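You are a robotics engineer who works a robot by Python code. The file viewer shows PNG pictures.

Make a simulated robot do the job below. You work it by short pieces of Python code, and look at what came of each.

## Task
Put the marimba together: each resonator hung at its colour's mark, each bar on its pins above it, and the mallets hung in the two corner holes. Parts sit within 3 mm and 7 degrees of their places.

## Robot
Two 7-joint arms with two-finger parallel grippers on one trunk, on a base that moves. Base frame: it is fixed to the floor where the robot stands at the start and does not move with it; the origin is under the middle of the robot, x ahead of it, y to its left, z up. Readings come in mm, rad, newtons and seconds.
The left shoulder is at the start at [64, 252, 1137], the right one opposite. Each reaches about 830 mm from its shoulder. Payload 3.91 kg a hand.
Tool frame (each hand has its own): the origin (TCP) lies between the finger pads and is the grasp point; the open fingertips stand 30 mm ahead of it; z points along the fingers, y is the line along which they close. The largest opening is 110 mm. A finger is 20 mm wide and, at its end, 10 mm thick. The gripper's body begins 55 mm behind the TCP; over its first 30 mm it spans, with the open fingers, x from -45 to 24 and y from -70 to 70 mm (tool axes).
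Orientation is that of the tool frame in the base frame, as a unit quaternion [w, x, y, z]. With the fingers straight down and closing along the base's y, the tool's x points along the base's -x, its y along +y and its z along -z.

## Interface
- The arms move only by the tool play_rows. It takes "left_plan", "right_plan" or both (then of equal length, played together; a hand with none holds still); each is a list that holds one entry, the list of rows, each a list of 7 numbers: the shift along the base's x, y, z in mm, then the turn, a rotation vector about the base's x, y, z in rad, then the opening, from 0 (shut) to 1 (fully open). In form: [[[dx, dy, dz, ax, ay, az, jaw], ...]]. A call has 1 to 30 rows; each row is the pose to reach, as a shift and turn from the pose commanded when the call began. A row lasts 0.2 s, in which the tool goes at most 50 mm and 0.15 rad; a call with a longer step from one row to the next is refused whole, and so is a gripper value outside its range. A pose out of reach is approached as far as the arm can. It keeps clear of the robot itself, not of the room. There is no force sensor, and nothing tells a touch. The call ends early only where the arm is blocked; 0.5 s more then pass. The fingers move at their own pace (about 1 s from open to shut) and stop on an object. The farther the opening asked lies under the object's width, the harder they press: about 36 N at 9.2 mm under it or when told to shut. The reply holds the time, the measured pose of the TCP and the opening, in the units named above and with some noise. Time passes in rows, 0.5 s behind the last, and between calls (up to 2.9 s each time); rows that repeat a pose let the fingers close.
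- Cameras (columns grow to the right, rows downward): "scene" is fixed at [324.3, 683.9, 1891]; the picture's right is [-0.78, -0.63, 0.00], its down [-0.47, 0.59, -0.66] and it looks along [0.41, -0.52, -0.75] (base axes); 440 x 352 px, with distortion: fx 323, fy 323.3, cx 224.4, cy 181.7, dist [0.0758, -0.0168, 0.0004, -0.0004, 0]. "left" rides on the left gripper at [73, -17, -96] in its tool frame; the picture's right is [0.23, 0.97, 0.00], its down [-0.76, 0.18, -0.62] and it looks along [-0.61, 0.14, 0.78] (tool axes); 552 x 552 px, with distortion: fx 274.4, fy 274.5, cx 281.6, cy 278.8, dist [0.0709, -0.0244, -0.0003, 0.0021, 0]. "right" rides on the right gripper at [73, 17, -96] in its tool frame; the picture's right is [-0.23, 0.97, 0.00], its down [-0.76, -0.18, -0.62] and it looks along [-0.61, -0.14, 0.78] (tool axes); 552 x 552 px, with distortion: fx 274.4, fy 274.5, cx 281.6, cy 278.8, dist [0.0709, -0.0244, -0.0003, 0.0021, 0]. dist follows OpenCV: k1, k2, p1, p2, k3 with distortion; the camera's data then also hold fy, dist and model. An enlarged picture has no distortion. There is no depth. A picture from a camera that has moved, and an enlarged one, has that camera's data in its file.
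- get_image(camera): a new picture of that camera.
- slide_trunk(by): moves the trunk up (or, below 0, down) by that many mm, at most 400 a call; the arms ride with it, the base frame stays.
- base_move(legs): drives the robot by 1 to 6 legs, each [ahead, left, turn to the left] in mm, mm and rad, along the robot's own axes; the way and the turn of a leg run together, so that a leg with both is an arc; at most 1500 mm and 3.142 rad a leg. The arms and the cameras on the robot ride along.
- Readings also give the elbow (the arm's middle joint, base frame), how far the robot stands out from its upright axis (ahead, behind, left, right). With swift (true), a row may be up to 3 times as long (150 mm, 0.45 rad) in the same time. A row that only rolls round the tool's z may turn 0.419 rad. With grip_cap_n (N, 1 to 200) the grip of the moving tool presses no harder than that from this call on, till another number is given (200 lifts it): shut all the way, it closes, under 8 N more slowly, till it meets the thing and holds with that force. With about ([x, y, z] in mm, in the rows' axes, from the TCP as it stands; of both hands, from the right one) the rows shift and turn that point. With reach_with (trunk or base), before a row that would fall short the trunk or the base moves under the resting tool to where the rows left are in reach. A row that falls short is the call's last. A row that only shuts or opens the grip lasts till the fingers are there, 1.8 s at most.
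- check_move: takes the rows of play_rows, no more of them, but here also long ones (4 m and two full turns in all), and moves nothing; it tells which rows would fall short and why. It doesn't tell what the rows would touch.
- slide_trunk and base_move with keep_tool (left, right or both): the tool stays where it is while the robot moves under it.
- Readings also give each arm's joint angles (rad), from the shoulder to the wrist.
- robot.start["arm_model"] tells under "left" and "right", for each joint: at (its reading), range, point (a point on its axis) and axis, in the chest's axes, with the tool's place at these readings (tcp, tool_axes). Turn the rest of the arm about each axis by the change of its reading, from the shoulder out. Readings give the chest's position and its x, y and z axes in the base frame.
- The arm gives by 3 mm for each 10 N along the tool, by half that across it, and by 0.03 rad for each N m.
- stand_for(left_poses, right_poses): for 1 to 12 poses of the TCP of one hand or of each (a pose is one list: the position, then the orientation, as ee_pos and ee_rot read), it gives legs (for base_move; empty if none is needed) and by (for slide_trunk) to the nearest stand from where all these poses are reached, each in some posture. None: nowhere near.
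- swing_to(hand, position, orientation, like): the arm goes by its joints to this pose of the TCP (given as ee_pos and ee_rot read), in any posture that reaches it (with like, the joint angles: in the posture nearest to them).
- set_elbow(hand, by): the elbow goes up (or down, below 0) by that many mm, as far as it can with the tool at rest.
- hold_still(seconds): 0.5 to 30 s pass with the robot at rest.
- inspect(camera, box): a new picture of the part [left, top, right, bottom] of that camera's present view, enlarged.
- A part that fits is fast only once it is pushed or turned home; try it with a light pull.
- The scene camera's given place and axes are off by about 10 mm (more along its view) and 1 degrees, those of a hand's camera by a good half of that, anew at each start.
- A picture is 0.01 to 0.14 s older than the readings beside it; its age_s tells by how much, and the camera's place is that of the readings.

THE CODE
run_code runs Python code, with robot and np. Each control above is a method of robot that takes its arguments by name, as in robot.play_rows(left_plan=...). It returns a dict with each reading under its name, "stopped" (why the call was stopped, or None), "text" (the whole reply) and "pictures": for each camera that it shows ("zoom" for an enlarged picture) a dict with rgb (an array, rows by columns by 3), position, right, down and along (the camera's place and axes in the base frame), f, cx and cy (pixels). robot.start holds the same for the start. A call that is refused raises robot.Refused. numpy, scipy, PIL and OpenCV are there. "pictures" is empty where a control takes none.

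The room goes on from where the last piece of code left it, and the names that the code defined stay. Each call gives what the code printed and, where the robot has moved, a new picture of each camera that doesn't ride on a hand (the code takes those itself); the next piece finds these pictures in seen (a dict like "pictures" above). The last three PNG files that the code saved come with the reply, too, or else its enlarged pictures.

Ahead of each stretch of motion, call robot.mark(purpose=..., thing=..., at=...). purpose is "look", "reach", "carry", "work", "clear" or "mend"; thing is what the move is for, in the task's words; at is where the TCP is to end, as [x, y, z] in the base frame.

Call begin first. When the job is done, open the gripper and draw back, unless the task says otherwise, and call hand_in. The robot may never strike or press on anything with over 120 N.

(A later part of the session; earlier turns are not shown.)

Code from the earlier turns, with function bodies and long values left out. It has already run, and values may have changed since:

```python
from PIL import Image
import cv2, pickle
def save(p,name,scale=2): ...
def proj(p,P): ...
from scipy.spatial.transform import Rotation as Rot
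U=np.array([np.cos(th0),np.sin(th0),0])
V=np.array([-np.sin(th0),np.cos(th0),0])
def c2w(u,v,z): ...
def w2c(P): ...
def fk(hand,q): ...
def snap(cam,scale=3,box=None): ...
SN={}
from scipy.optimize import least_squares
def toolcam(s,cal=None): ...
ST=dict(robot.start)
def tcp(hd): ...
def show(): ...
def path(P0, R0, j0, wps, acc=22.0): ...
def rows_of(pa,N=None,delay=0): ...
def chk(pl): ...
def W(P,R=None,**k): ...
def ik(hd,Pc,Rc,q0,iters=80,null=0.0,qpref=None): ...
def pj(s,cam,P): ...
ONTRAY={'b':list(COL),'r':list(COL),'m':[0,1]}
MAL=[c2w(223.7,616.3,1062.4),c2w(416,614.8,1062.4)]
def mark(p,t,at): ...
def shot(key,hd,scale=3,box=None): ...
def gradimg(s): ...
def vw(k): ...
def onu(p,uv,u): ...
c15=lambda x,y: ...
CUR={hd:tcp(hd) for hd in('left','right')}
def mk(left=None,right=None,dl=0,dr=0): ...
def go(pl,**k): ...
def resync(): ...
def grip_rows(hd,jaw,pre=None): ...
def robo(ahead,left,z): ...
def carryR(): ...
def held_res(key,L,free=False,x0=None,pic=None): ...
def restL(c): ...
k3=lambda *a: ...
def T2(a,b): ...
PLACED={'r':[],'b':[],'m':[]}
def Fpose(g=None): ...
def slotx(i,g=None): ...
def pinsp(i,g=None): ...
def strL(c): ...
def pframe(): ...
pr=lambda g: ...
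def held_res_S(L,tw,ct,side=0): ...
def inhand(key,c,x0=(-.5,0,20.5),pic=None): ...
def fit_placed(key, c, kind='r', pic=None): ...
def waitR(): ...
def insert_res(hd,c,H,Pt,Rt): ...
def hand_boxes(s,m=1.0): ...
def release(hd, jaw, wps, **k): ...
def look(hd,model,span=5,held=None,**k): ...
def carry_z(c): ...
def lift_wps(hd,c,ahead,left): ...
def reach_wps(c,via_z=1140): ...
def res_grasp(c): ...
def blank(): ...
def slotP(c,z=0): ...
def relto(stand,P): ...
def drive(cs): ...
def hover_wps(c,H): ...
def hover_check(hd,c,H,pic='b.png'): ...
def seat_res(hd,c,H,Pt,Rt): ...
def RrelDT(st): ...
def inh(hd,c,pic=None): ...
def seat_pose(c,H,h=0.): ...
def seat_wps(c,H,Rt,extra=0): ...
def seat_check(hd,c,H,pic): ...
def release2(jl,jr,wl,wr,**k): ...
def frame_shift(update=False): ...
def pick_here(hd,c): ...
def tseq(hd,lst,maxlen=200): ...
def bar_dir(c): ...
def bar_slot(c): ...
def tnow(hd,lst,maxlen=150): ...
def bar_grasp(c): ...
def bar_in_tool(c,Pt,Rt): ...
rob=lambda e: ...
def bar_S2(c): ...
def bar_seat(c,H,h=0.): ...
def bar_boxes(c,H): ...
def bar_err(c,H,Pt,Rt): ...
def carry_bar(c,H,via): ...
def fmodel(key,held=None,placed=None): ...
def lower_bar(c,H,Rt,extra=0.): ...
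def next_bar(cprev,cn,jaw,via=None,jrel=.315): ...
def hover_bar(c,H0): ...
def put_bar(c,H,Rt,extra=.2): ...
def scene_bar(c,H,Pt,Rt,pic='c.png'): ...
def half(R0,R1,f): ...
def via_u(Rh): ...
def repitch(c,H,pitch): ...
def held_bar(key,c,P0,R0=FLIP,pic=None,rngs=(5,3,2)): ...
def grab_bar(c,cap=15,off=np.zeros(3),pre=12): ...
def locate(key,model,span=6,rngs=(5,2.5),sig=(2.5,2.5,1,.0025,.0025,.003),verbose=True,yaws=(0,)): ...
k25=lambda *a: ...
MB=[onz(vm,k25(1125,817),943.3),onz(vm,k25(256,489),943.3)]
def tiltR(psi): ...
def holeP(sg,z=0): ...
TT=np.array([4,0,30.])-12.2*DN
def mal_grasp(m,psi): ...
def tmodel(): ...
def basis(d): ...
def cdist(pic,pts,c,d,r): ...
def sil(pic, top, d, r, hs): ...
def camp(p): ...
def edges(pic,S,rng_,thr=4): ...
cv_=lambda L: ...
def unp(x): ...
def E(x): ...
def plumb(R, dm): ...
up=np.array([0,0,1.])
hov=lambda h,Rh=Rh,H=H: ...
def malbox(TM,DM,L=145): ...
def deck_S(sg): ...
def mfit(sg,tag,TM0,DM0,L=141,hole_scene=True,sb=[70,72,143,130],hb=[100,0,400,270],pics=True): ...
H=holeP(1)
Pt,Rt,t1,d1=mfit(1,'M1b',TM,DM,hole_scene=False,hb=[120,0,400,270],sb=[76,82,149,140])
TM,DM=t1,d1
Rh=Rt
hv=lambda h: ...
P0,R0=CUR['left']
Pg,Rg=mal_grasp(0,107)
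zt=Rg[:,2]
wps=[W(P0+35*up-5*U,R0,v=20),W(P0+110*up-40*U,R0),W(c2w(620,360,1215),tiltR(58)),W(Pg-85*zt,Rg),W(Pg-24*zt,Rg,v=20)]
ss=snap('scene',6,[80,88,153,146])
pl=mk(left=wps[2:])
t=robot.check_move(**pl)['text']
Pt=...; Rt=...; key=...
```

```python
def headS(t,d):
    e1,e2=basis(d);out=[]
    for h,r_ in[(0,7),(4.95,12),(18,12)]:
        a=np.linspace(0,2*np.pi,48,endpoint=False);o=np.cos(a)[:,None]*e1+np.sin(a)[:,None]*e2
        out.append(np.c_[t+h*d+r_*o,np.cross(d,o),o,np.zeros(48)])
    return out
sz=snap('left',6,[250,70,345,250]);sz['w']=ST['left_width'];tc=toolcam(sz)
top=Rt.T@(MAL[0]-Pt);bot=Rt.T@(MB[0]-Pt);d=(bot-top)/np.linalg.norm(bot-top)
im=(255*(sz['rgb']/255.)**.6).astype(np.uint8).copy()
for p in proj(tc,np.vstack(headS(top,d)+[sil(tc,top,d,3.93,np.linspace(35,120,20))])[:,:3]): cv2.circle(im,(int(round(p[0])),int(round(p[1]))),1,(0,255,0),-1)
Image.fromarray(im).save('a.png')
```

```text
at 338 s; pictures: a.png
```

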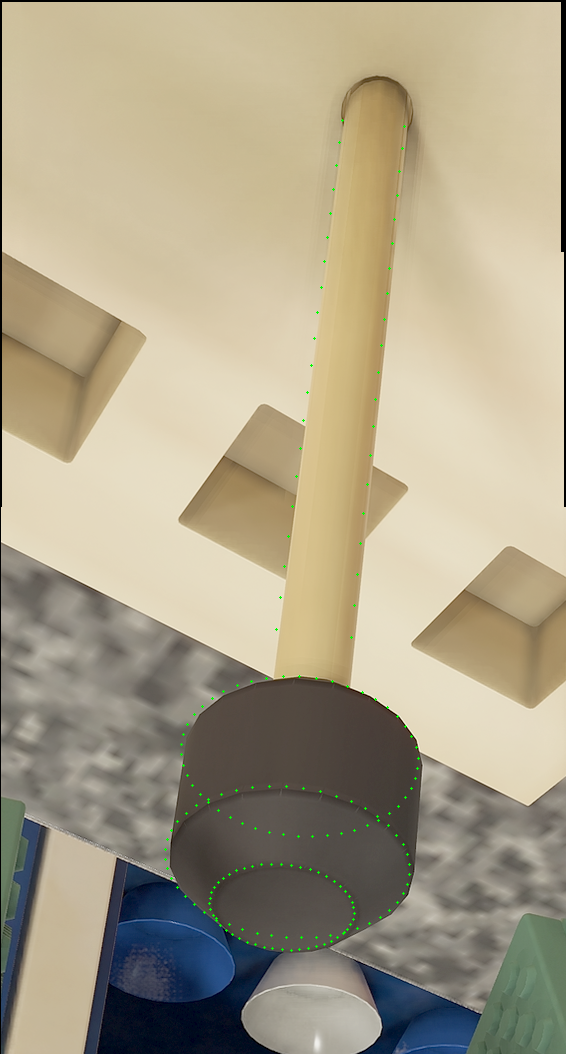

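```python
pl=grip_rows('left',0.,mk(left=[W(Pg,Rg,v=8)]));chk(pl)
r=go(pl,grip_cap_n=15);ONTRAY['m'].remove(0)
key,Pt,Rt=look('left','tray')
top=Rt.T@(MAL[0]-Pt);bot=Rt.T@(MB[0]-Pt);d=(bot-top)/np.linalg.norm(bot-top);print(top,bot)
sz=snap('left',6,[250,70,345,275]);sz['w']=ST['left_width'];tc=toolcam(sz)
def headfit(tc,top,d,bot=None,hs=np.linspace(34,112,30)):
    x=np.r_[top,d[:2]]
    def MS(x,sel=None):
        t,d=unp(x);a,b,c=headS(t,d)
        if sel is None:
            v=tc['position']-t;v-=(v@d)*d;v/=np.linalg.norm(v);f=b[:,6:9]@v
            sel=(f>.55)
        return np.vstack([a,b[sel],c[sel],sil(tc,t,d,3.93,hs)]),sel
    for rg in(12,5,3):
        S,sel=MS(x);i,q,n=edges(tc,S,rg,thr=2)
        e=lambda x:((pj(tc,camp(tc),MS(x,sel)[0][i,:3])-q)*n).sum(1)
        def E(x):
            t,d=unp(x);ex=[]
            if bot is not None: b=bot-t;ex=(b-(b@d)*d)/.3
            return np.r_[rob(e(x)),ex,((t+10*d)[1]-.48)/.2]
        x=least_squares(E,x,x_scale=[1,1,1,.005,.005]).x
    t,d=unp(x);print(len(i),np.median(np.abs(e(x))).round(2),t,d.round(4).tolist())
    im=(255*(tc['rgb']/255.)**.6).astype(np.uint8).copy()
    for p in proj(tc,MS(x,sel)[0][:,:3]): cv2.circle(im,(int(round(p[0])),int(round(p[1]))),1,(0,255,0),-1)
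    Image.fromarray(im).save('a.png');return t,d
TM0_,DM0_=TM,DM
TM,DM=headfit(tc,top,d,bot);print('world dir',(Rt@DM).round(4).tolist())
```

```text
[5] every row is in reach
left 5 rows; reading - plan [-1.45  2.96  0.28] [-7.11  5.01  5.97] w 22.9 t 340.9
L91 coarse 7.4/1.5 134 med 0.17 out 0.00 dx [ 2.49 -1.41 -0.44] [-3.34  0.28  0.81]
[-2.19  1.3  19.73] [ 53.76   0.16 127.63]
120 0.37 [-1.76 -0.09 17.23] [0.4516, 0.0032, 0.8922]
world dir [-0.0172, 0.0043, -0.9998]
at 341 s; pictures: scene, a.png
```

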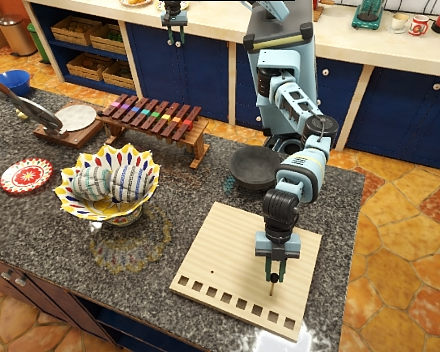

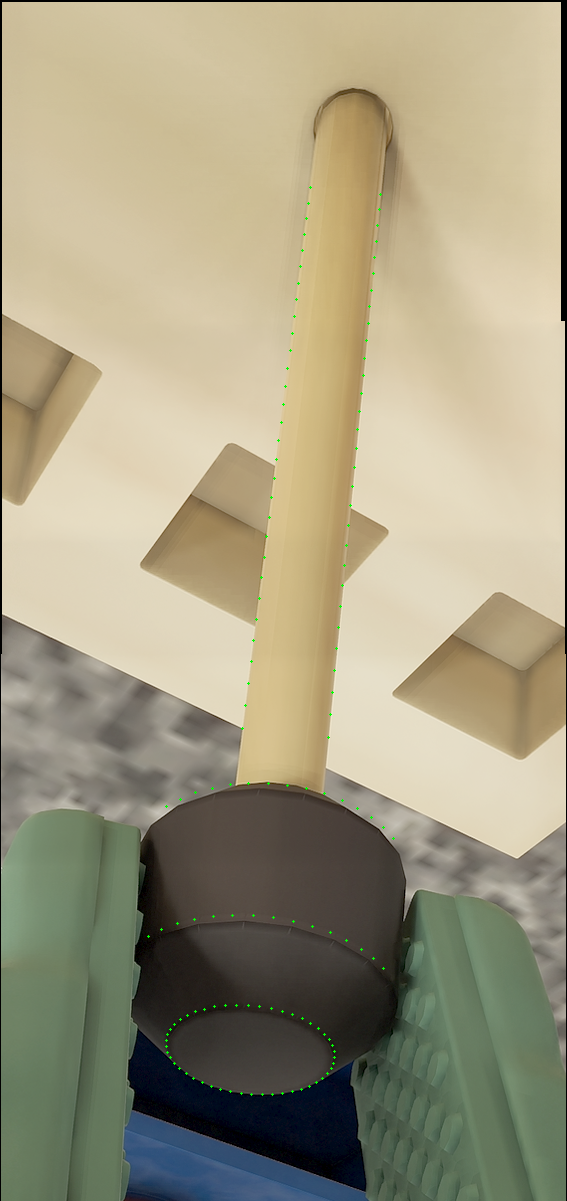

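```python
x=np.r_[TM,DM[:2]];hs=np.linspace(34,112,30)
MS=lambda x:(lambda t,d:np.vstack([headS(t,d)[0],sil(tc,t,d,3.93,hs)]))(*unp(x))
for rg in(4,3):
    i,q,n=edges(tc,MS(x),rg,thr=2)
    def E(x):
        t,d=unp(x);b=bot-t
        return np.r_[rob(((pj(tc,camp(tc),MS(x)[i,:3])-q)*n).sum(1)),(b-(b@d)*d)/.3,((t-top)@d+1)/.1]
    x=least_squares(E,x,x_scale=[1,1,1,.005,.005]).x
TM,DM=unp(x);print(TM,DM.round(4).tolist(),'world',(Rt@DM).round(4).tolist())
Rh=plumb(tiltR(0),DM);H=holeP(-1);hv=lambda h:H+h*up-Rh@TM
P0,R0=CUR['left']
for via,psi in[((600,250,1280),50),((560,260,1280),55),((640,200,1285),42)]:
    wps=[W(P0+32*up,R0,v=10),W(P0+110*up,R0),W(c2w(*via),tiltR(psi)),W(hv(197)-35*U,Rh),W(hv(160),Rh,v=18)]
    pl=mk(left=wps);rows=pl['left_plan'][0];n=len(rows)
    k=list(np.linspace(0,n-1,min(n,30)).round().astype(int))
    print(via,n,robot.check_move(left_plan=[[rows[j] for j in k]])['text'][:600])
```

```text
[-2.87  0.17 18.81] [0.4642, 0.0012, 0.8857] world [-0.0074, -0.0062, -1.0]
(600, 250, 1280) 31 left hand would fall short: row 30 (row 30: joint 2 at its end (1 is at the shoulder); short by 15.0 mm and 0.0 rad; another posture of the arm reaches the last pose; with reach_with the robot looks for a place from which the rows are in reach)
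(560, 260, 1280) 31 left hand would fall short: row 29, 30 (row 29: joint 2 at its end (1 is at the shoulder); short by 3.0 mm and 0.0 rad; another posture of the arm reaches the last pose; with reach_with the robot looks for a place from which the rows are in reach)
(640, 200, 1285) 31 left hand would fall short: row 29, 30 (row 29: joint 2 at its end (1 is at the shoulder); short by 3.0 mm and 0.0 rad; another posture of the arm reaches the last pose; with reach_with the robot looks for a place from which the rows are in reach)
at 341 s; pictures: scene
```

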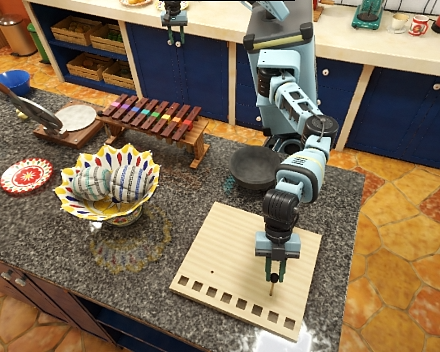

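```python
am=robot.start['arm_model']['left'];print(am if not isinstance(am,dict) else {k:v for k,v in am.items()})
print({k:v for k,v in ST.items() if 'chest' in k or 'trunk' in k})
print({k:v for k,v in robot.start.items() if 'chest' in k or 'trunk' in k})
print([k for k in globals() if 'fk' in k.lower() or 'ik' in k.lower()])
```

```text
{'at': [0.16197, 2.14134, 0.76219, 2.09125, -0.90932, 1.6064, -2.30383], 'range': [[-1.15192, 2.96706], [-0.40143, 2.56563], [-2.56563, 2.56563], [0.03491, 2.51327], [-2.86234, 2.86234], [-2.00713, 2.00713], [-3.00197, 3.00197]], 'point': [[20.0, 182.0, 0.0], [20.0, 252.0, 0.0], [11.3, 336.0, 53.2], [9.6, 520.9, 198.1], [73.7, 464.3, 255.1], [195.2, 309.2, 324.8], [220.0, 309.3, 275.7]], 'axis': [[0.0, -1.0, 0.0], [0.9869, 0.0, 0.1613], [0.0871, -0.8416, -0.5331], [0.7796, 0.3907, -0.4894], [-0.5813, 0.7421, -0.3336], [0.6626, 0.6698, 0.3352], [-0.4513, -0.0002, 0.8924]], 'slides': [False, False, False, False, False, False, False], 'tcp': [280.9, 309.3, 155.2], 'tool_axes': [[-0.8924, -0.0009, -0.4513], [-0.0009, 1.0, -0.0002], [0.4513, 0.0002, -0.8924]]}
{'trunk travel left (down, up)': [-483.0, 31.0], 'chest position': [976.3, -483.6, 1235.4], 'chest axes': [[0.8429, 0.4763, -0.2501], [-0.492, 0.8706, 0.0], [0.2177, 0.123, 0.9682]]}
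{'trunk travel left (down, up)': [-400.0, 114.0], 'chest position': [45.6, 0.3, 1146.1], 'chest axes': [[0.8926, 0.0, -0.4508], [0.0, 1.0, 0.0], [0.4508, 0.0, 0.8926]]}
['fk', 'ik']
at 341 s; pictures: none, as the robot has not moved
```

```python
print(robot.check_move(left_plan=[[rows[j] for j in k]]).keys())
```

```text
dict_keys(['stopped', 'text', 'left hand would fall short', 'pictures'])
at 341 s; pictures: scene
```

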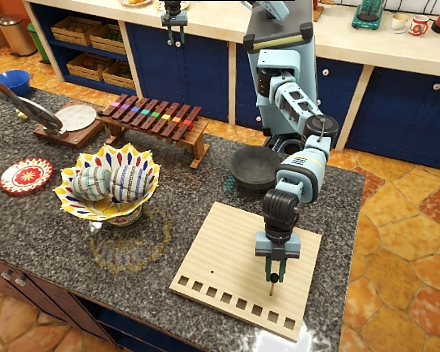

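```python
Cp=np.array(ST['chest position']);Cr=np.array(ST['chest axes']).T
qn=np.array(ST['left_joint angles']);P,R,pts,ax=fk('left',qn);print('fk err',Cp+Cr@P-tcp('left')[0],'elbow',w2c(Cp+Cr@pts[3]),w2c(ST['left_elbow']))
def family(P,R,q0,Cp=Cp,Cr=Cr,n=14,step=.22):
    Pc,Rc=Cr.T@(P-Cp),Cr.T@R;q,err,mg,_=ik('left',Pc,Rc,q0);out=[q]
    for sgn in(1,-1):
        q=out[0] if sgn==1 else q00;q00=q.copy() if sgn==1 else q00;prev=None
        for j in range(n):
            Pp,_,pts,ax=fk('left',q);J=np.vstack([np.cross(ax,Pp-pts).T/300,ax.T]);v=np.linalg.svd(J)[2][-1]
            if prev is None: v*=sgn*np.sign(v[2])
            elif v@prev<0: v=-v
            prev=v;q,err,mg,_=ik('left',Pc,Rc,q+step*v)
            if err>1: break
            out=out+[q] if sgn==1 else [q]+out
    for q in out:
        _,_,pts,ax=fk('left',q);print(q.round(2),'elb',w2c(Cp+Cr@pts[3]).round(0),'wr',w2c(Cp+Cr@pts[5]).round(0))
qf=[1.899,0.531,-0.976,0.806,1.161,-1.569,-0.021]
print('hover');family(hv(160),Rh,qf,n=6);print('seat');family(hv(23),Rh,qf,n=6)
```

```text
fk err [0.93 0.19 0.5 ] elbow [ 215.55  220.54 1238.65] [ 211.77  225.53 1238.5 ]
hover
[ 2.3   0.51 -1.92  1.08  1.83 -1.22  0.33] elb [ 675.  162. 1361.] wr [ 973.   95. 1405.]
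[ 2.23  0.53 -1.77  1.08  1.71 -1.29  0.35] elb [ 679.  167. 1344.] wr [ 973.   95. 1405.]
[ 2.15  0.54 -1.61  1.08  1.6  -1.36  0.35] elb [ 684.  170. 1326.] wr [ 973.   95. 1405.]
[ 2.07  0.54 -1.46  1.08  1.49 -1.43  0.35] elb [ 690.  171. 1308.] wr [ 973.   95. 1405.]
[ 2.    0.52 -1.3   1.08  1.37 -1.5   0.34] elb [ 696.  169. 1291.] wr [ 973.   95. 1405.]
[ 1.92  0.5  -1.15  1.08  1.26 -1.57  0.32] elb [ 703.  165. 1273.] wr [ 973.   95. 1405.]
[ 1.86  0.47 -1.    1.08  1.14 -1.64  0.29] elb [ 710.  158. 1257.] wr [ 973.   95. 1405.]
[ 1.79  0.42 -0.85  1.08  1.02 -1.71  0.26] elb [ 717.  148. 1241.] wr [ 973.   95. 1405.]
[ 1.74  0.37 -0.7   1.08  0.89 -1.77  0.21] elb [ 724.  137. 1227.] wr [ 973.   95. 1405.]
[ 1.7   0.32 -0.56  1.08  0.76 -1.82  0.16] elb [ 732.  123. 1215.] wr [ 973.   95. 1405.]
[ 1.66  0.25 -0.43  1.08  0.62 -1.87  0.1 ] elb [ 739.  107. 1205.] wr [ 973.   95. 1405.]
[ 1.64  0.19 -0.3   1.08  0.48 -1.91  0.03] elb [ 745.   90. 1197.] wr [ 973.   95. 1405.]
[ 1.62  0.12 -0.18  1.08  0.33 -1.94 -0.04] elb [ 751.   72. 1192.] wr [ 973.   95. 1405.]
seat
[ 2.11  0.58 -1.97  1.25  1.66 -0.99  0.47] elb [ 680.  185. 1303.] wr [ 973.   95. 1268.]
[ 2.03  0.61 -1.82  1.25  1.56 -1.06  0.47] elb [ 680.  190. 1283.] wr [ 973.   95. 1268.]
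[ 1.94  0.62 -1.66  1.25  1.46 -1.14  0.47] elb [ 681.  194. 1262.] wr [ 973.   95. 1268.]
[ 1.85  0.62 -1.5   1.25  1.36 -1.22  0.45] elb [ 682.  194. 1241.] wr [ 973.   95. 1268.]
[ 1.77  0.61 -1.35  1.25  1.27 -1.3   0.43] elb [ 684.  192. 1220.] wr [ 973.   95. 1268.]
[ 1.68  0.59 -1.19  1.25  1.17 -1.37  0.4 ] elb [ 687.  187. 1200.] wr [ 973.   95. 1268.]
[ 1.6   0.55 -1.04  1.25  1.07 -1.44  0.37] elb [ 690.  179. 1179.] wr [ 973.   95. 1268.]
[ 1.53  0.51 -0.88  1.25  0.96 -1.52  0.32] elb [ 694.  169. 1160.] wr [ 973.   95. 1268.]
[ 1.46  0.45 -0.74  1.25  0.85 -1.58  0.27] elb [ 698.  155. 1142.] wr [ 973.   95. 1268.]
[ 1.41  0.39 -0.6   1.25  0.74 -1.65  0.21] elb [ 703.  139. 1126.] wr [ 973.   95. 1268.]
[ 1.36  0.32 -0.46  1.25  0.61 -1.7   0.14] elb [ 708.  121. 1112.] wr [ 973.   95. 1268.]
[ 1.33  0.24 -0.33  1.25  0.49 -1.75  0.06] elb [ 714.  100. 1101.] wr [ 973.   95. 1268.]
[ 1.31  0.16 -0.21  1.25  0.35 -1.78 -0.02] elb [ 720.   79. 1093.] wr [ 973.   95. 1268.]
at 341 s; pictures: none, as the robot has not moved
```

```python
def tst(wps,maxlen=420,nmax=30):
    rows=mk(left=wps)['left_plan'][0];n=len(rows);k=list(np.linspace(0,n-1,min(n,nmax)).round().astype(int))
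    return n,robot.check_move(left_plan=[[rows[j] for j in k]])['text'][:maxlen]
base=[W(P0+32*up,R0,v=10),W(P0+110*up,R0),W(c2w(600,250,1280),tiltR(50))]
for dv in(110,80,50,25,0):
    print(dv,tst(base+[W(hv(197)-35*U+dv*V,Rh),W(hv(160)+dv*V,Rh,v=18)]))
print(tst(base+[W(hv(197)-35*U+110*V,Rh),W(hv(165)+100*V,Rh),W(hv(160),Rh,v=18)]))
print(tst(base+[W(hv(197)-35*U,Rh),W(hv(160),Rh,v=18),W(hv(23),Rh)]))
```

```text
110 (30, 'every row is in reach')
80 (30, 'every row is in reach')
50 (30, 'every row is in reach')
25 (31, 'left hand would fall short: row 30 (row 30: joint 2 at its end (1 is at the shoulder); short by 3.0 mm and 0.0 rad; another posture of the arm reaches the last pose; with reach_with the robot looks for a place from which the rows are in reach)')
0 (31, 'left hand would fall short: row 30 (row 30: joint 2 at its end (1 is at the shoulder); short by 15.0 mm and 0.0 rad; another posture of the arm reaches the last pose; with reach_with the robot looks for a place from which the rows are in reach)')
(34, 'left hand would fall short: row 29, 30 (row 29: joint 2 at its end (1 is at the shoulder); short by 10.0 mm and 0.0 rad; another posture of the arm reaches the last pose; with reach_with the robot looks for a place from which the rows are in reach)')
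(35, 'left hand would fall short: row 27 (row 27: joint 2 at its end (1 is at the shoulder); short by 14.0 mm and 0.0 rad; another posture of the arm reaches the last pose; with reach_with the robot looks for a place from which the rows are in reach)')
at 341 s; pictures: scene
```

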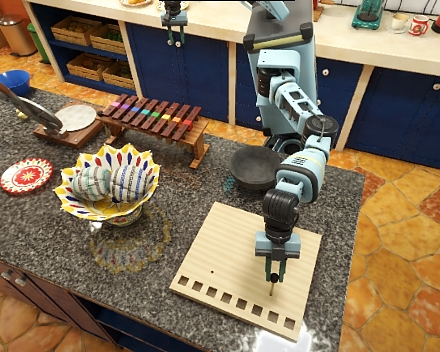

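```python
def simq(q,P0,R0,rows,Cp=Cp,Cr=Cr,null=0.,verbose=0):
    q=np.array(q,float);Pp,Rp,_,_=fk('left',q);off=Cp+Cr@Pp-P0
    for j,r_ in enumerate(rows):
        P=P0+r_[:3]+off*0;R=Rot.from_rotvec(r_[3:6]).as_matrix()@R0
        q,err,mg,el=ik('left',Cr.T@(P-Cp),Cr.T@R,q,iters=14 if null else 40,null=null)
        if verbose and j%verbose==0: print(j,q.round(2),w2c(Cp+Cr@el).round(0),round(err,1))
    return q,w2c(Cp+Cr@el).round(0),round(err,1)
Pg1,Rg1=mal_grasp(1,92);Rh1=plumb(tiltR(0),DM0_);hv1=lambda h:holeP(1)+h*up-Rh1@TM0_
rows1=np.array(rows_of(path(Pg1,Rg1,0,[W(Pg1+35*up,Rg1,v=10),W(Pg1+120*up,Rg1),W(c2w(600,250,1278),tiltR(50)),W(hv1(195)-35*U,Rh1),W(hv1(160),Rh1,v=15)])))
for nl in(0,.05,.2,.5): print(nl,simq([1.66,2.011,-1.461,1.257,1.335,-1.169,0.717],Pg1,Rg1,rows1,null=nl))
rows0=np.array(mk(left=base+[W(hv(197)-35*U,Rh),W(hv(160),Rh,v=18)])['left_plan'][0])
for nl in(0,.05,.2,.5): print(nl,simq(qn,P0,R0,rows0,null=nl))
print(robot.check_move(left_plan=[[list(map(float,r_)) for r_ in rows0[1:]]])['left hand would fall short'])
for dv in(110,50,30):
    print(dv);family(hv(160)+dv*V,Rh,[2.1,.54,-1.5,1.08,1.5,-1.4,.35],n=1)
```

```text
0 (array([ 1.9 ,  0.51, -0.94,  0.78,  1.12, -1.6 , -0.03]), array([ 700.,  169., 1270.]), np.float64(0.0))
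0.05 (array([-0.92,  2.57,  1.29,  0.78,  1.85, -1.29, -0.  ]), array([ 671.,  180., 1337.]), np.float64(17.0))
0.2 (array([-1.  ,  2.57,  1.5 ,  0.78,  1.68, -1.36,  0.01]), array([ 678.,  180., 1322.]), np.float64(7.0))
0.5 (array([-1.02,  2.57,  1.57,  0.78,  1.63, -1.38,  0.01]), array([ 679.,  181., 1316.]), np.float64(6.3))
0 (array([-0.91,  2.57,  1.37,  1.09,  1.71, -1.29,  0.35]), array([ 670.,  179., 1341.]), np.float64(39.2))
0.05 (array([-0.92,  2.57,  1.39,  1.09,  1.7 , -1.29,  0.35]), array([ 671.,  179., 1340.]), np.float64(38.4))
0.2 (array([-1.  ,  2.57,  1.55,  1.09,  1.59, -1.37,  0.35]), array([ 677.,  180., 1322.]), np.float64(33.1))
0.5 (array([-1.02,  2.57,  1.59,  1.09,  1.55, -1.39,  0.35]), array([ 679.,  181., 1317.]), np.float64(33.2))
row 29, 30 (row 29: joint 2 at its end (1 is at the shoulder); short by 3.0 mm and 0.0 rad; another posture of the arm reaches the last pose; with reach_with the robot looks for a place from which the rows are in reach)
110
[ 2.14  0.58 -1.64  0.8   1.68 -1.35  0.02] elb [ 677.  181. 1321.] wr [ 973.  205. 1405.]
[ 2.08  0.58 -1.48  0.8   1.56 -1.41  0.02] elb [ 681.  182. 1309.] wr [ 973.  205. 1405.]
[ 2.02  0.57 -1.32  0.8   1.43 -1.46  0.02] elb [ 685.  181. 1296.] wr [ 973.  205. 1405.]
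50
[ 2.16  0.57 -1.65  0.99  1.65 -1.34  0.21] elb [ 677.  179. 1326.] wr [ 973.  145. 1405.]
[ 2.09  0.57 -1.49  0.99  1.53 -1.41  0.22] elb [ 682.  180. 1310.] wr [ 973.  145. 1405.]
[ 2.02  0.56 -1.33  0.99  1.42 -1.47  0.21] elb [ 687.  179. 1294.] wr [ 973.  145. 1405.]
30
[ 2.16  0.56 -1.65  1.03  1.64 -1.34  0.27] elb [ 679.  176. 1328.] wr [ 973.  125. 1405.]
[ 2.09  0.56 -1.49  1.03  1.53 -1.41  0.27] elb [ 684.  177. 1311.] wr [ 973.  125. 1405.]
[ 2.02  0.55 -1.34  1.03  1.41 -1.48  0.27] elb [ 690.  176. 1294.] wr [ 973.  125. 1405.]
at 341 s; pictures: scene
```

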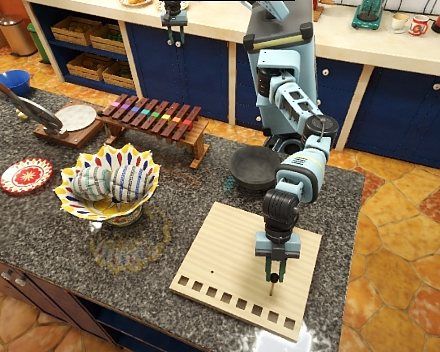

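```python
def simfull(q,P0,R0,rows,sub=2):
    q=np.array(q,float);Q=[q];El=[];prev=np.zeros(7)
    Pp,Rp,_,_=fk('left',q);off=Cp+Cr@Pp-P0
    for j,r_ in enumerate(rows):
        for s_ in range(1,sub+1):
            rr=prev+(r_-prev)*s_/sub
            P=P0+rr[:3]+off*(1-j/len(rows));R=Rot.from_rotvec(rr[3:6]).as_matrix()@R0
            q,err,mg,el=ik('left',Cr.T@(P-Cp),Cr.T@R,q,iters=20)
        Q.append(q);El.append(w2c(Cp+Cr@el));prev=r_
    return np.array(Q),np.array(El),err
Q,El,e=simfull([1.66,2.011,-1.461,1.257,1.335,-1.169,0.717],Pg1,Rg1,rows1);print('m1',Q[:,0].round(2),Q[:,1].round(2))
Q,El,e=simfull(qn,P0,R0,rows0);print('m0',Q[:,0].round(2),Q[:,1].round(2))
res=[]
for lift in(60,110):
  for via in[(450,450,1180),(500,350,1200),(560,260,1215),(560,260,1250),(600,330,1220),(600,330,1270),(620,200,1270),(520,400,1280),(660,280,1275)]:
    for psi in(35,55,75):
        w=[W(P0+32*up,R0,v=10),W(P0+lift*up,R0),W(c2w(*via),tiltR(psi))]+([W(c2w(690,200,1278),tiltR(psi*.6))] if via[2]<1265 else [])+[W(hv(197)-35*U,Rh),W(hv(160),Rh,v=18)]
        rw=np.array(mk(left=w)['left_plan'][0]);Q,El,e=simfull(qn,P0,R0,rw,sub=1)
        print(lift,via,psi,len(rw),'err %.0f'%e,'q1 %.2f..%.2f'%(Q[:,0].min(),Q[:,0].max()),'maxstep %.2f'%np.abs(np.diff(Q,axis=0)).max(),Q[-1,:3].round(2),El[-1].round(0))
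```

```text
m1 [1.66 1.65 1.65 1.64 1.64 1.61 1.57 1.59 1.61 1.63 1.65 1.66 1.67 1.66 1.65 1.62 1.57 1.55 1.7  1.73 1.74 1.76 1.78 1.82 1.86 1.89 1.9  1.9  1.9  1.9 ] [2.01 2.01 2.01 2.01 2.01 1.99 1.98 2.02 2.08 2.12 2.13 2.13 2.11 2.07 2.   1.89 1.72 1.54 1.41 1.29 1.18 1.07 0.96 0.85 0.74 0.64 0.59 0.56 0.53 0.51]
m0 [ 1.78  1.77  1.75  1.73  1.7   1.62  1.58  1.6   1.62  1.63  1.64  1.65  1.64  1.63  1.61  1.58  1.52  1.44  1.29  0.86  0.53  0.32  0.15 -0.   -0.13 -0.26
 -0.38 -0.52 -0.64 -0.74 -0.83 -0.9 ] [2.17 2.16 2.16 2.16 2.16 2.15 2.18 2.26 2.32 2.36 2.38 2.38 2.37 2.34 2.29 2.23 2.14 2.02 1.85 1.81 1.93 2.05 2.15 2.25 2.33 2.42 2.5  2.57 2.57 2.57 2.57
 2.57]
60 (450, 450, 1180) 35 33 err 0 q1 1.60..1.85 maxstep 0.24 [ 1.83  0.45 -0.93] [ 713.  154. 1250.]
60 (450, 450, 1180) 55 30 err 0 q1 1.53..1.89 maxstep 0.23 [ 1.87  0.47 -1.02] [ 709.  159. 1259.]
60 (450, 450, 1180) 75 30 err 0 q1 1.51..2.03 maxstep 0.33 [ 1.95  0.51 -1.19] [ 701.  166. 1278.]
60 (500, 350, 1200) 35 31 err 0 q1 1.53..1.85 maxstep 0.27 [ 1.83  0.45 -0.93] [ 713.  154. 1250.]
60 (500, 350, 1200) 55 30 err 0 q1 1.46..1.89 maxstep 0.27 [ 1.87  0.47 -1.02] [ 709.  159. 1260.]
60 (500, 350, 1200) 75 30 err 0 q1 1.45..2.03 maxstep 0.33 [ 1.95  0.51 -1.19] [ 701.  166. 1278.]
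60 (560, 260, 1215) 35 30 err 0 q1 1.49..1.85 maxstep 0.30 [ 1.83  0.45 -0.93] [ 713.  154. 1250.]
60 (560, 260, 1215) 55 30 err 0 q1 1.41..1.89 maxstep 0.29 [ 1.87  0.47 -1.02] [ 709.  159. 1260.]
60 (560, 260, 1215) 75 30 err 0 q1 1.40..2.05 maxstep 0.32 [ 1.95  0.51 -1.2 ] [ 700.  167. 1280.]
60 (560, 260, 1250) 35 30 err 0 q1 1.39..1.85 maxstep 0.33 [ 1.83  0.45 -0.93] [ 713.  154. 1250.]
60 (560, 260, 1250) 55 30 err 0 q1 1.25..1.89 maxstep 0.47 [ 1.87  0.47 -1.02] [ 709.  159. 1260.]
60 (560, 260, 1250) 75 31 err 48 q1 -0.86..1.78 maxstep 0.43 [-0.86  2.57  1.27] [ 665.  179. 1352.]
60 (600, 330, 1220) 35 30 err 0 q1 1.64..1.85 maxstep 0.21 [ 1.83  0.45 -0.94] [ 713.  154. 1251.]
60 (600, 330, 1220) 55 30 err 0 q1 1.58..1.89 maxstep 0.21 [ 1.87  0.47 -1.02] [ 708.  159. 1260.]
60 (600, 330, 1220) 75 30 err 0 q1 1.52..2.04 maxstep 0.27 [ 1.95  0.51 -1.2 ] [ 700.  166. 1279.]
60 (600, 330, 1270) 35 29 err 0 q1 1.48..1.82 maxstep 0.21 [ 1.8   0.43 -0.87] [ 716.  150. 1244.]
60 (600, 330, 1270) 55 29 err 0 q1 1.38..1.86 maxstep 0.21 [ 1.84  0.46 -0.96] [ 712.  156. 1253.]
60 (600, 330, 1270) 75 29 err 0 q1 1.24..1.96 maxstep 0.40 [ 1.92  0.5  -1.15] [ 703.  165. 1273.]
60 (620, 200, 1270) 35 30 err 0 q1 1.25..1.88 maxstep 0.39 [ 1.85  0.47 -0.99] [ 710.  157. 1256.]
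60 (620, 200, 1270) 55 30 err 48 q1 -0.86..1.78 maxstep 0.42 [-0.86  2.57  1.26] [ 665.  179. 1352.]
60 (620, 200, 1270) 75 30 err 47 q1 -0.86..1.78 maxstep 0.46 [-0.86  2.57  1.27] [ 665.  179. 1352.]
60 (520, 400, 1280) 35 30 err 0 q1 1.44..1.81 maxstep 0.21 [ 1.8   0.43 -0.85] [ 717.  149. 1242.]
60 (520, 400, 1280) 55 30 err 0 q1 1.34..1.84 maxstep 0.23 [ 1.82  0.44 -0.91] [ 714.  153. 1248.]
60 (520, 400, 1280) 75 30 err 0 q1 1.26..1.89 maxstep 0.29 [ 1.86  0.47 -1.01] [ 709.  159. 1259.]
60 (660, 280, 1275) 35 29 err 0 q1 1.48..1.84 maxstep 0.22 [ 1.82  0.45 -0.91] [ 714.  153. 1248.]
60 (660, 280, 1275) 55 29 err 0 q1 1.42..1.92 maxstep 0.29 [ 1.89  0.49 -1.08] [ 706.  162. 1266.]
60 (660, 280, 1275) 75 30 err 47 q1 -0.86..1.78 maxstep 0.47 [-0.86  2.57  1.27] [ 665.  179. 1352.]
110 (450, 450, 1180) 35 34 err 0 q1 1.58..1.85 maxstep 0.23 [ 1.83  0.45 -0.93] [ 713.  154. 1250.]
110 (450, 450, 1180) 55 31 err 0 q1 1.56..1.89 maxstep 0.23 [ 1.87  0.47 -1.02] [ 709.  159. 1259.]
110 (450, 450, 1180) 75 31 err 0 q1 1.52..2.03 maxstep 0.34 [ 1.95  0.51 -1.19] [ 701.  166. 1278.]
110 (500, 350, 1200) 35 32 err 0 q1 1.57..1.85 maxstep 0.25 [ 1.83  0.45 -0.93] [ 713.  154. 1250.]
110 (500, 350, 1200) 55 31 err 0 q1 1.49..1.89 maxstep 0.25 [ 1.87  0.47 -1.02] [ 709.  159. 1260.]
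110 (500, 350, 1200) 75 31 err 0 q1 1.46..2.03 maxstep 0.33 [ 1.95  0.51 -1.19] [ 701.  166. 1278.]
110 (560, 260, 1215) 35 31 err 0 q1 1.52..1.85 maxstep 0.28 [ 1.83  0.45 -0.93] [ 713.  154. 1250.]
110 (560, 260, 1215) 55 31 err 0 q1 1.43..1.89 maxstep 0.28 [ 1.87  0.47 -1.02] [ 709.  159. 1260.]
110 (560, 260, 1215) 75 31 err 0 q1 1.38..2.05 maxstep 0.32 [ 1.95  0.51 -1.2 ] [ 700.  167. 1280.]
110 (560, 260, 1250) 35 31 err 0 q1 1.42..1.85 maxstep 0.31 [ 1.83  0.45 -0.93] [ 713.  154. 1250.]
110 (560, 260, 1250) 55 31 err 0 q1 1.30..1.89 maxstep 0.43 [ 1.87  0.47 -1.02] [ 709.  159. 1260.]
110 (560, 260, 1250) 75 31 err 48 q1 -0.86..1.78 maxstep 0.41 [-0.86  2.57  1.26] [ 665.  179. 1352.]
110 (600, 330, 1220) 35 31 err 0 q1 1.58..1.85 maxstep 0.22 [ 1.83  0.45 -0.94] [ 713.  154. 1250.]
110 (600, 330, 1220) 55 31 err 0 q1 1.56..1.89 maxstep 0.22 [ 1.87  0.47 -1.02] [ 708.  159. 1260.]
110 (600, 330, 1220) 75 31 err 0 q1 1.48..2.04 maxstep 0.28 [ 1.95  0.51 -1.2 ] [ 701.  166. 1279.]
110 (600, 330, 1270) 35 30 err 0 q1 1.47..1.82 maxstep 0.21 [ 1.8   0.43 -0.87] [ 716.  150. 1244.]
110 (600, 330, 1270) 55 30 err 0 q1 1.35..1.86 maxstep 0.22 [ 1.84  0.46 -0.96] [ 712.  156. 1253.]
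110 (600, 330, 1270) 75 30 err 0 q1 1.20..1.96 maxstep 0.46 [ 1.92  0.5  -1.15] [ 703.  165. 1273.]
110 (620, 200, 1270) 35 31 err 0 q1 1.23..1.88 maxstep 0.41 [ 1.85  0.47 -0.99] [ 710.  157. 1256.]
110 (620, 200, 1270) 55 31 err 48 q1 -0.86..1.78 maxstep 0.45 [-0.86  2.57  1.27] [ 665.  179. 1352.]
110 (620, 200, 1270) 75 31 err 47 q1 -0.86..1.78 maxstep 0.44 [-0.86  2.57  1.27] [ 665.  179. 1352.]
110 (520, 400, 1280) 35 31 err 0 q1 1.45..1.81 maxstep 0.21 [ 1.8   0.43 -0.85] [ 717.  149. 1242.]
110 (520, 400, 1280) 55 30 err 0 q1 1.34..1.84 maxstep 0.21 [ 1.82  0.44 -0.91] [ 714.  153. 1248.]
110 (520, 400, 1280) 75 30 err 0 q1 1.26..1.89 maxstep 0.26 [ 1.86  0.47 -1.01] [ 709.  159. 1258.]
110 (660, 280, 1275) 35 30 err 0 q1 1.44..1.84 maxstep 0.24 [ 1.82  0.45 -0.91] [ 714.  153. 1248.]
110 (660, 280, 1275) 55 30 err 0 q1 1.36..1.92 maxstep 0.30 [ 1.89  0.49 -1.08] [ 706.  162. 1266.]
110 (660, 280, 1275) 75 31 err 47 q1 -0.86..1.78 maxstep 0.42 [-0.86  2.57  1.27] [ 665.  179. 1352.]
at 341 s; pictures: none, as the robot has not moved
```

```python
def tipclear(rw):
    out=[]
    for a,b in zip(rw[:-1],rw[1:]):
        for f in np.linspace(0,1,6):
            r_=a+(b-a)*f;R=Rot.from_rotvec(r_[3:6]).as_matrix()@R0;c=w2c(P0+r_[:3]+R@(TM+144*DM))
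            if 630<c[0]<1050 and 20<c[1]<275: out.append(c[2])
    return min(out)
desc=lambda:[np.r_[hv(h)-P0,Rot.from_matrix(Rh@R0.T).as_rotvec(),0] for h in(130,100,70,45,23)]
C=[]
for via1,p1 in[((560,350,1205),75),((560,350,1205),85),((590,370,1200),80),((590,370,1200),92)]:
  for via2,p2 in[((690,255,1280),45),((690,255,1280),60),((720,270,1280),60),((720,270,1280),72)]:
        w=[W(P0+30*up,R0,v=10),W(P0+75*up,R0),W(c2w(*via1),tiltR(p1)),W(c2w(*via2),tiltR(p2)),W(hv(197)-35*U,Rh),W(hv(160),Rh,v=18)]
        rw=np.array(mk(left=w)['left_plan'][0]);Q,El,e=simfull(qn,P0,R0,np.vstack([rw]+desc()),sub=1)
        t=robot.check_move(left_plan=[[list(map(float,r_)) for r_ in rw[-30:]]])['text'][:22]
        print(via1,p1,via2,p2,len(rw),'err %.0f'%e,'q1 %.2f..%.2f'%(Q[:,0].min(),Q[:,0].max()),'maxstep %.2f'%np.abs(np.diff(Q,axis=0)).max(),'elb hover',El[-6].round(0),'seat',El[-1].round(0),'tip %.0f'%tipclear(rw),t);C.append(w)
```

```text
(560, 350, 1205) 75 (690, 255, 1280) 45 30 err 0 q1 1.52..1.91 maxstep 0.22 elb hover [ 707.  161. 1263.] seat [ 688.  183. 1188.] tip 1102 every row is in reach
(560, 350, 1205) 75 (690, 255, 1280) 60 30 err 0 q1 1.43..2.13 maxstep 0.47 elb hover [ 697.  169. 1288.] seat [ 684.  192. 1219.] tip 1102 left hand would fall s
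(560, 350, 1205) 75 (720, 270, 1280) 60 30 err 0 q1 1.46..2.09 maxstep 0.37 elb hover [ 698.  168. 1286.] seat [ 685.  191. 1216.] tip 1102 left hand would fall s
(560, 350, 1205) 75 (720, 270, 1280) 72 31 err 0 q1 1.47..2.38 maxstep 0.51 elb hover [ 689.  171. 1312.] seat [ 682.  194. 1249.] tip 1102 left hand would fall s
(560, 350, 1205) 85 (690, 255, 1280) 45 31 err 0 q1 1.52..1.91 maxstep 0.23 elb hover [ 707.  161. 1263.] seat [ 688.  183. 1188.] tip 1102 left hand would fall s
(560, 350, 1205) 85 (690, 255, 1280) 60 30 err 0 q1 1.42..2.13 maxstep 0.49 elb hover [ 697.  169. 1288.] seat [ 684.  192. 1220.] tip 1102 left hand would fall s
(560, 350, 1205) 85 (720, 270, 1280) 60 30 err 0 q1 1.45..2.10 maxstep 0.41 elb hover [ 698.  168. 1286.] seat [ 684.  191. 1217.] tip 1102 left hand would fall s
(560, 350, 1205) 85 (720, 270, 1280) 72 31 err 0 q1 1.40..2.39 maxstep 0.48 elb hover [ 688.  171. 1314.] seat [ 681.  194. 1251.] tip 1102 left hand would fall s
(590, 370, 1200) 80 (690, 255, 1280) 45 31 err 0 q1 1.54..1.91 maxstep 0.21 elb hover [ 707.  161. 1264.] seat [ 688.  183. 1188.] tip 1101 every row is in reach
(590, 370, 1200) 80 (690, 255, 1280) 60 30 err 0 q1 1.51..2.13 maxstep 0.39 elb hover [ 697.  169. 1289.] seat [ 684.  192. 1220.] tip 1102 left hand would fall s
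(590, 370, 1200) 80 (720, 270, 1280) 60 30 err 0 q1 1.52..2.10 maxstep 0.33 elb hover [ 698.  168. 1286.] seat [ 684.  191. 1216.] tip 1102 left hand would fall s
(590, 370, 1200) 80 (720, 270, 1280) 72 31 err 0 q1 1.51..2.38 maxstep 0.46 elb hover [ 688.  171. 1313.] seat [ 681.  194. 1250.] tip 1102 left hand would fall s
(590, 370, 1200) 92 (690, 255, 1280) 45 32 err 0 q1 1.50..1.91 maxstep 0.22 elb hover [ 707.  161. 1264.] seat [ 688.  183. 1189.] tip 1102 left hand would fall s
(590, 370, 1200) 92 (690, 255, 1280) 60 30 err 0 q1 1.50..2.15 maxstep 0.38 elb hover [ 696.  169. 1290.] seat [ 684.  192. 1222.] tip 1102 left hand would fall s
(590, 370, 1200) 92 (720, 270, 1280) 60 30 err 0 q1 1.49..2.11 maxstep 0.34 elb hover [ 697.  168. 1287.] seat [ 684.  191. 1218.] tip 1102 left hand would fall s
(590, 370, 1200) 92 (720, 270, 1280) 72 31 err 0 q1 1.41..2.40 maxstep 0.44 elb hover [ 688.  171. 1315.] seat [ 681.  194. 1252.] tip 1102 left hand would fall s
at 341 s; pictures: scene
```

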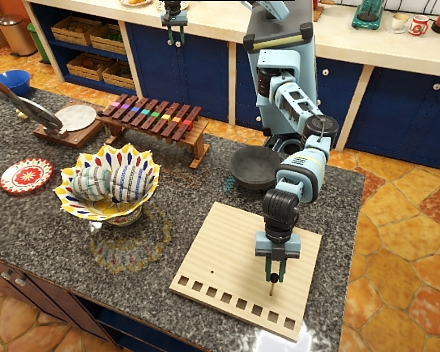

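```python
def tipclear(rw,umax=1036):
    out=[]
    for a,b in zip(rw[:-1],rw[1:]):
        for f in np.linspace(0,1,8):
            r_=a+(b-a)*f;R=Rot.from_rotvec(r_[3:6]).as_matrix()@R0;c=w2c(P0+r_[:3]+R@(TM+144*DM))
            if 690<c[0]<umax and 20<c[1]<262: out.append(c[2])
    return min(out)
def mkw(via1,p1,via2,p2,via3,p3,dp=0,dz=0):
    return [W(P0+30*up,R0,v=10),W(P0+70*up,R0),W(c2w(*via1)+dz*up,tiltR(p1+dp)),W(c2w(*via2)+dz*up,tiltR(p2+dp)),W(c2w(*via3),tiltR(p3)),W(hv(202)-35*U,Rh),W(hv(160),Rh,v=20)]
C=[]
for a in[((600,370,1195),60,(710,275,1278),40,(850,195,1281),22),((600,370,1195),60,(710,275,1278),45,(850,195,1281),40),((600,370,1195),65,(710,275,1278),48,(850,195,1281),48),((620,350,1200),60,(730,270,1278),48,(860,195,1281),46)]:
    w=mkw(*a);rw=np.array(mk(left=w)['left_plan'][0]);Q,El,e=simfull(qn,P0,R0,np.vstack([rw]+desc()),sub=1)
    print(a,len(rw),'err %.0f'%e,'q1 %.2f..%.2f'%(Q[:,0].min(),Q[:,0].max()),'maxstep %.2f'%np.abs(np.diff(Q,axis=0)).max(),'elb hover',El[-6].round(0),'seat',El[-1].round(0),'tip %.0f'%tipclear(rw))
    print('    ',[tst(mkw(*a,dp=dp,dz=dz),12)[1] for dp,dz in((0,0),(6,0),(12,0),(0,20),(6,20))]);C.append(w)
```

```text
((600, 370, 1195), 60, (710, 275, 1278), 40, (850, 195, 1281), 22) 30 err 0 q1 1.59..1.88 maxstep 0.21 elb hover [ 711.  157. 1254.] seat [ 690.  178. 1176.] tip 1114
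     ['every row is', 'every row is', 'every row is', 'every row is', 'every row is']
((600, 370, 1195), 60, (710, 275, 1278), 45, (850, 195, 1281), 40) 30 err 0 q1 1.60..1.96 maxstep 0.21 elb hover [ 703.  164. 1272.] seat [ 687.  187. 1198.] tip 1115
     ['every row is', 'every row is', 'left hand wo', 'every row is', 'left hand wo']
((600, 370, 1195), 65, (710, 275, 1278), 48, (850, 195, 1281), 48) 31 err 0 q1 1.59..2.06 maxstep 0.23 elb hover [ 699.  167. 1282.] seat [ 685.  190. 1211.] tip 1115
     ['every row is', 'every row is', 'left hand wo', 'every row is', 'left hand wo']
((620, 350, 1200), 60, (730, 270, 1278), 48, (860, 195, 1281), 46) 31 err 0 q1 1.58..2.02 maxstep 0.22 elb hover [ 701.  166. 1278.] seat [ 686.  189. 1207.] tip 1115
     ['every row is', 'every row is', 'left hand wo', 'every row is', 'left hand wo']
at 341 s; pictures: scene
```

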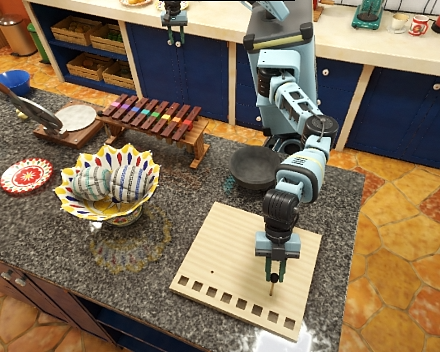

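```python
a=((600,370,1195),58,(710,275,1278),42,(850,195,1281),41)
w=mkw(*a);pl=mk(left=w);rw=np.array(pl['left_plan'][0]);Q,El,e=simfull(qn,P0,R0,np.vstack([rw]+desc()),sub=1)
ok=[tst(mkw(*a,dp=dp,dz=dz),12)[1] for dp,dz in((0,0),(6,0),(0,20),(6,20))]
print(len(rw),El[-6],El[-1],tipclear(rw),ok)
if len(rw)<=30 and all(o.startswith('every') for o in ok[:3]):
    mark('carry','mallet',hv(23))
    r=go(pl);show()
    s=shot('M0h','left');save(s,'a.png',0.6)
    ss=snap('scene',6,[80,58,153,116]);save(ss,'b.png',2)
```

```text
30 [ 703.32  164.3  1271.67] [ 686.78  186.78 1198.56] 1114.804061415568 ['every row is', 'every row is', 'every row is', 'every row is']
left 30 rows; reading - plan [-3.71  1.97 -0.51] [-1.23 -5.7   3.1 ] w 22.9 t 347.4
Traceback (most recent call last):
  File "code130", line 7, in <module>
    r=go(pl);show()
             ~~~~^^
  File "code14", line 15, in show
    print('t',ST['t'],'base',basec(),'chest',ST['chest position'])
                             ~~~~~^^
  File "code14", line 13, in basec
    def basec(): b=base();return np.r_[w2c([b[0],b[1],0])[:2],np.degrees(b[2]-th0)]
                   ~~~~^^
TypeError: 'list' object is not callable
at 347 s; pictures: scene
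```

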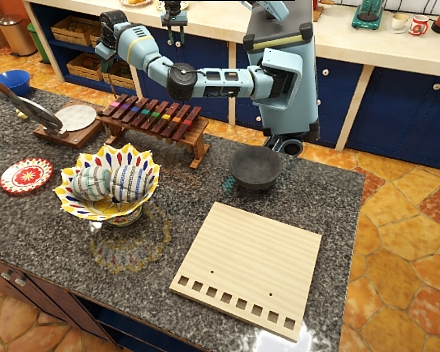

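```python
def show():
    print('t',ST['t'],'chest',ST['chest position'])
    for hd in('left','right'):
        P,R=tcp(hd);print(hd,P,'c',w2c(P),'z',R[:,2].round(4).tolist(),'w',ST[hd+'_width'],'q',ST[hd+'_joint angles'],'elb',w2c(ST[hd+'_elbow']))
show()
key,Pt,Rt=look('left','frame',held=malbox(TM,DM));print('top-hole',Fpose()[1].T@(Pt+Rt@TM-H))
save(SN[key],'a.png',0.7)
ss=snap('scene',6,[80,58,153,116]);save(ss,'b.png',2.5)
```

```text
t 347.4 chest [976.5, -483.4, 1234.9]
left [1425.3   54.6 1236.3] c [1058.6    97.52 1236.3 ] z [0.4479, 0.1383, -0.8833] w 22.9 q [1.977, 0.534, -1.26, 1.105, 1.347, -1.517, 0.344] elb [ 695.33  171.31 1286.2 ]
right [1448.3 -344.7 1191.5] c [ 960.96 -290.33 1191.5 ] z [-0.0006, -0.0108, -0.9999] w 39.1 q [2.306, 0.421, -1.805, 1.515, 2.009, -1.585, 2.424] elb [ 839.38 -574.46 1367.4 ]
L92 coarse 8.0/2.3 35 med 0.18 out 0.09 dx [-2.53 -0.61 -0.15] [ 1.77 -1.58  1.82]
top-hole [ -4.87   2.28 158.25]
at 347 s; pictures: a.png, b.png
```

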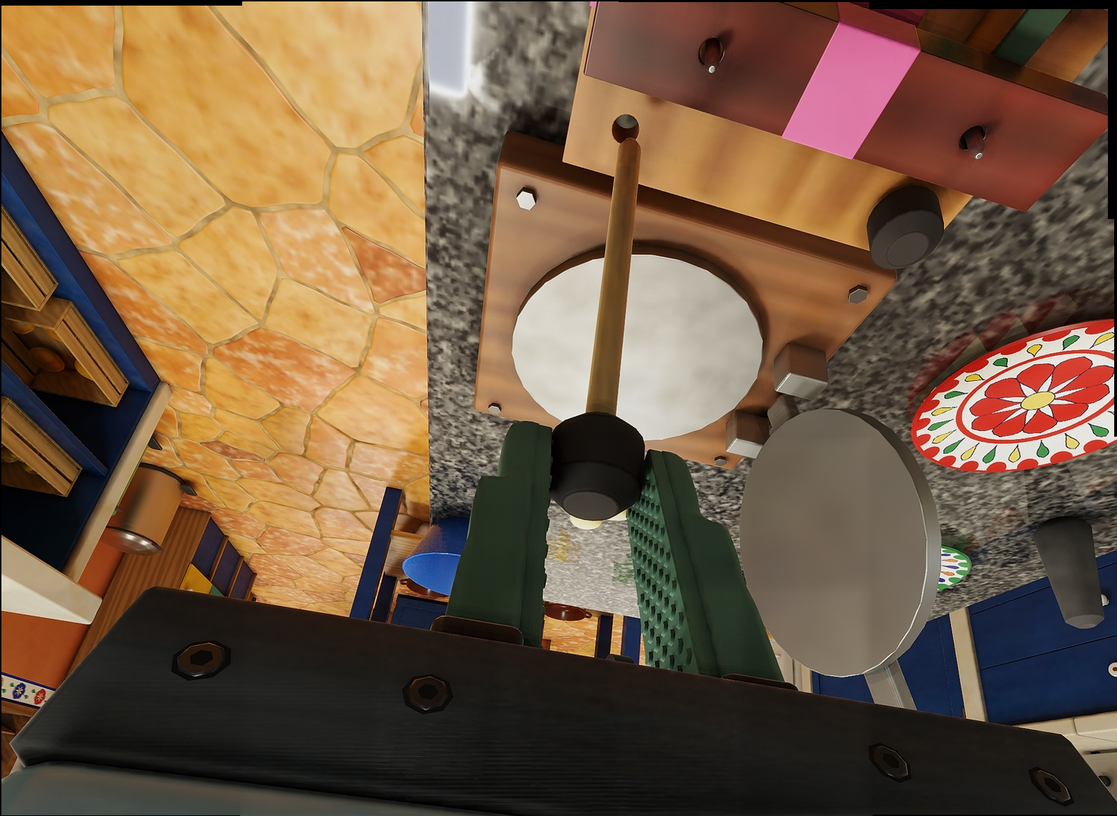

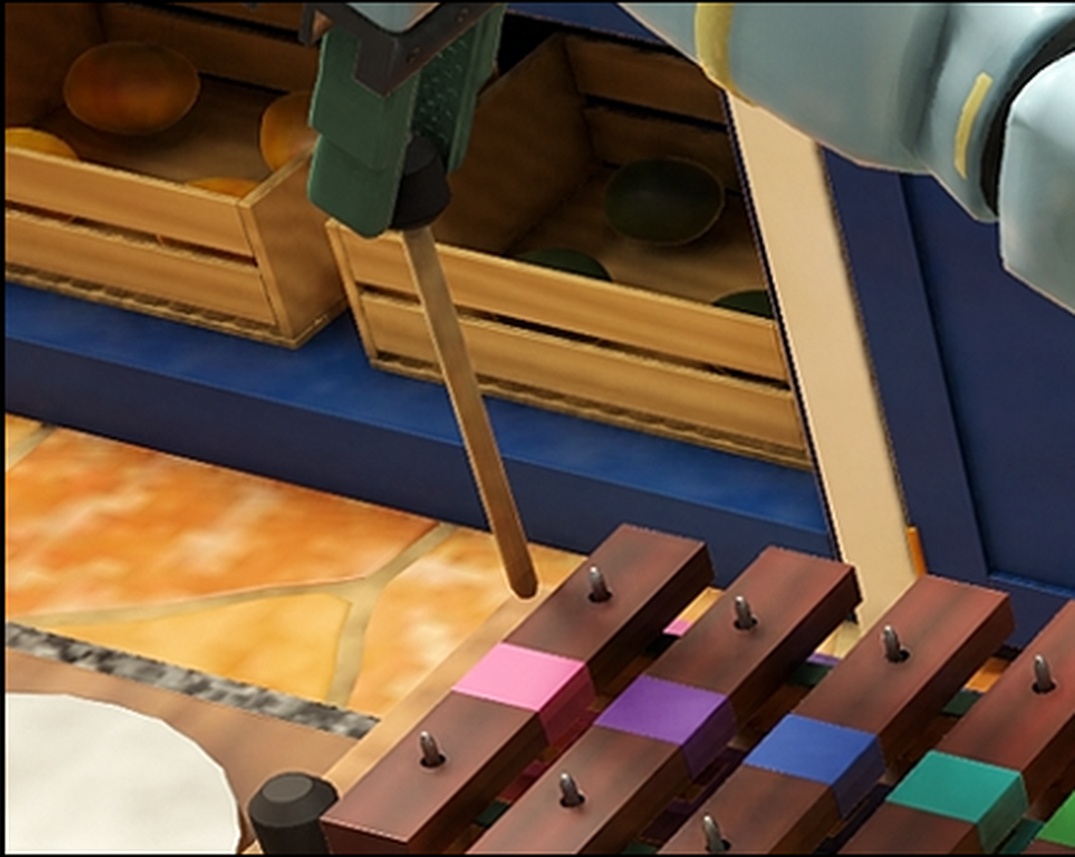

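```python
Pt,Rt,t1,d1=mfit(-1,'M0a',TM,DM,hole_scene=False,hb=[250,0,520,270],sb=[84,66,157,134])
```

```text
[(74, 0.25), (72, 0.25), (72, 0.16), (13, 0.12)] dx [-0.51 -0.04 -2.07] [0.39 2.6  2.91] scene off [-0.03  0.17 -0.15  0.31]
in tool [-2.78  0.28 18.76] [0.471, -0.0027, 0.8821] lean mrad (frame) [-6.56 -6.71]
top-hole [ -2.94   2.34 156.29] tip-hole [-3.87  1.39 15.29] axis at deck [-3.97  1.29  0.  ]
at 347 s; pictures: a.png, b.png
```

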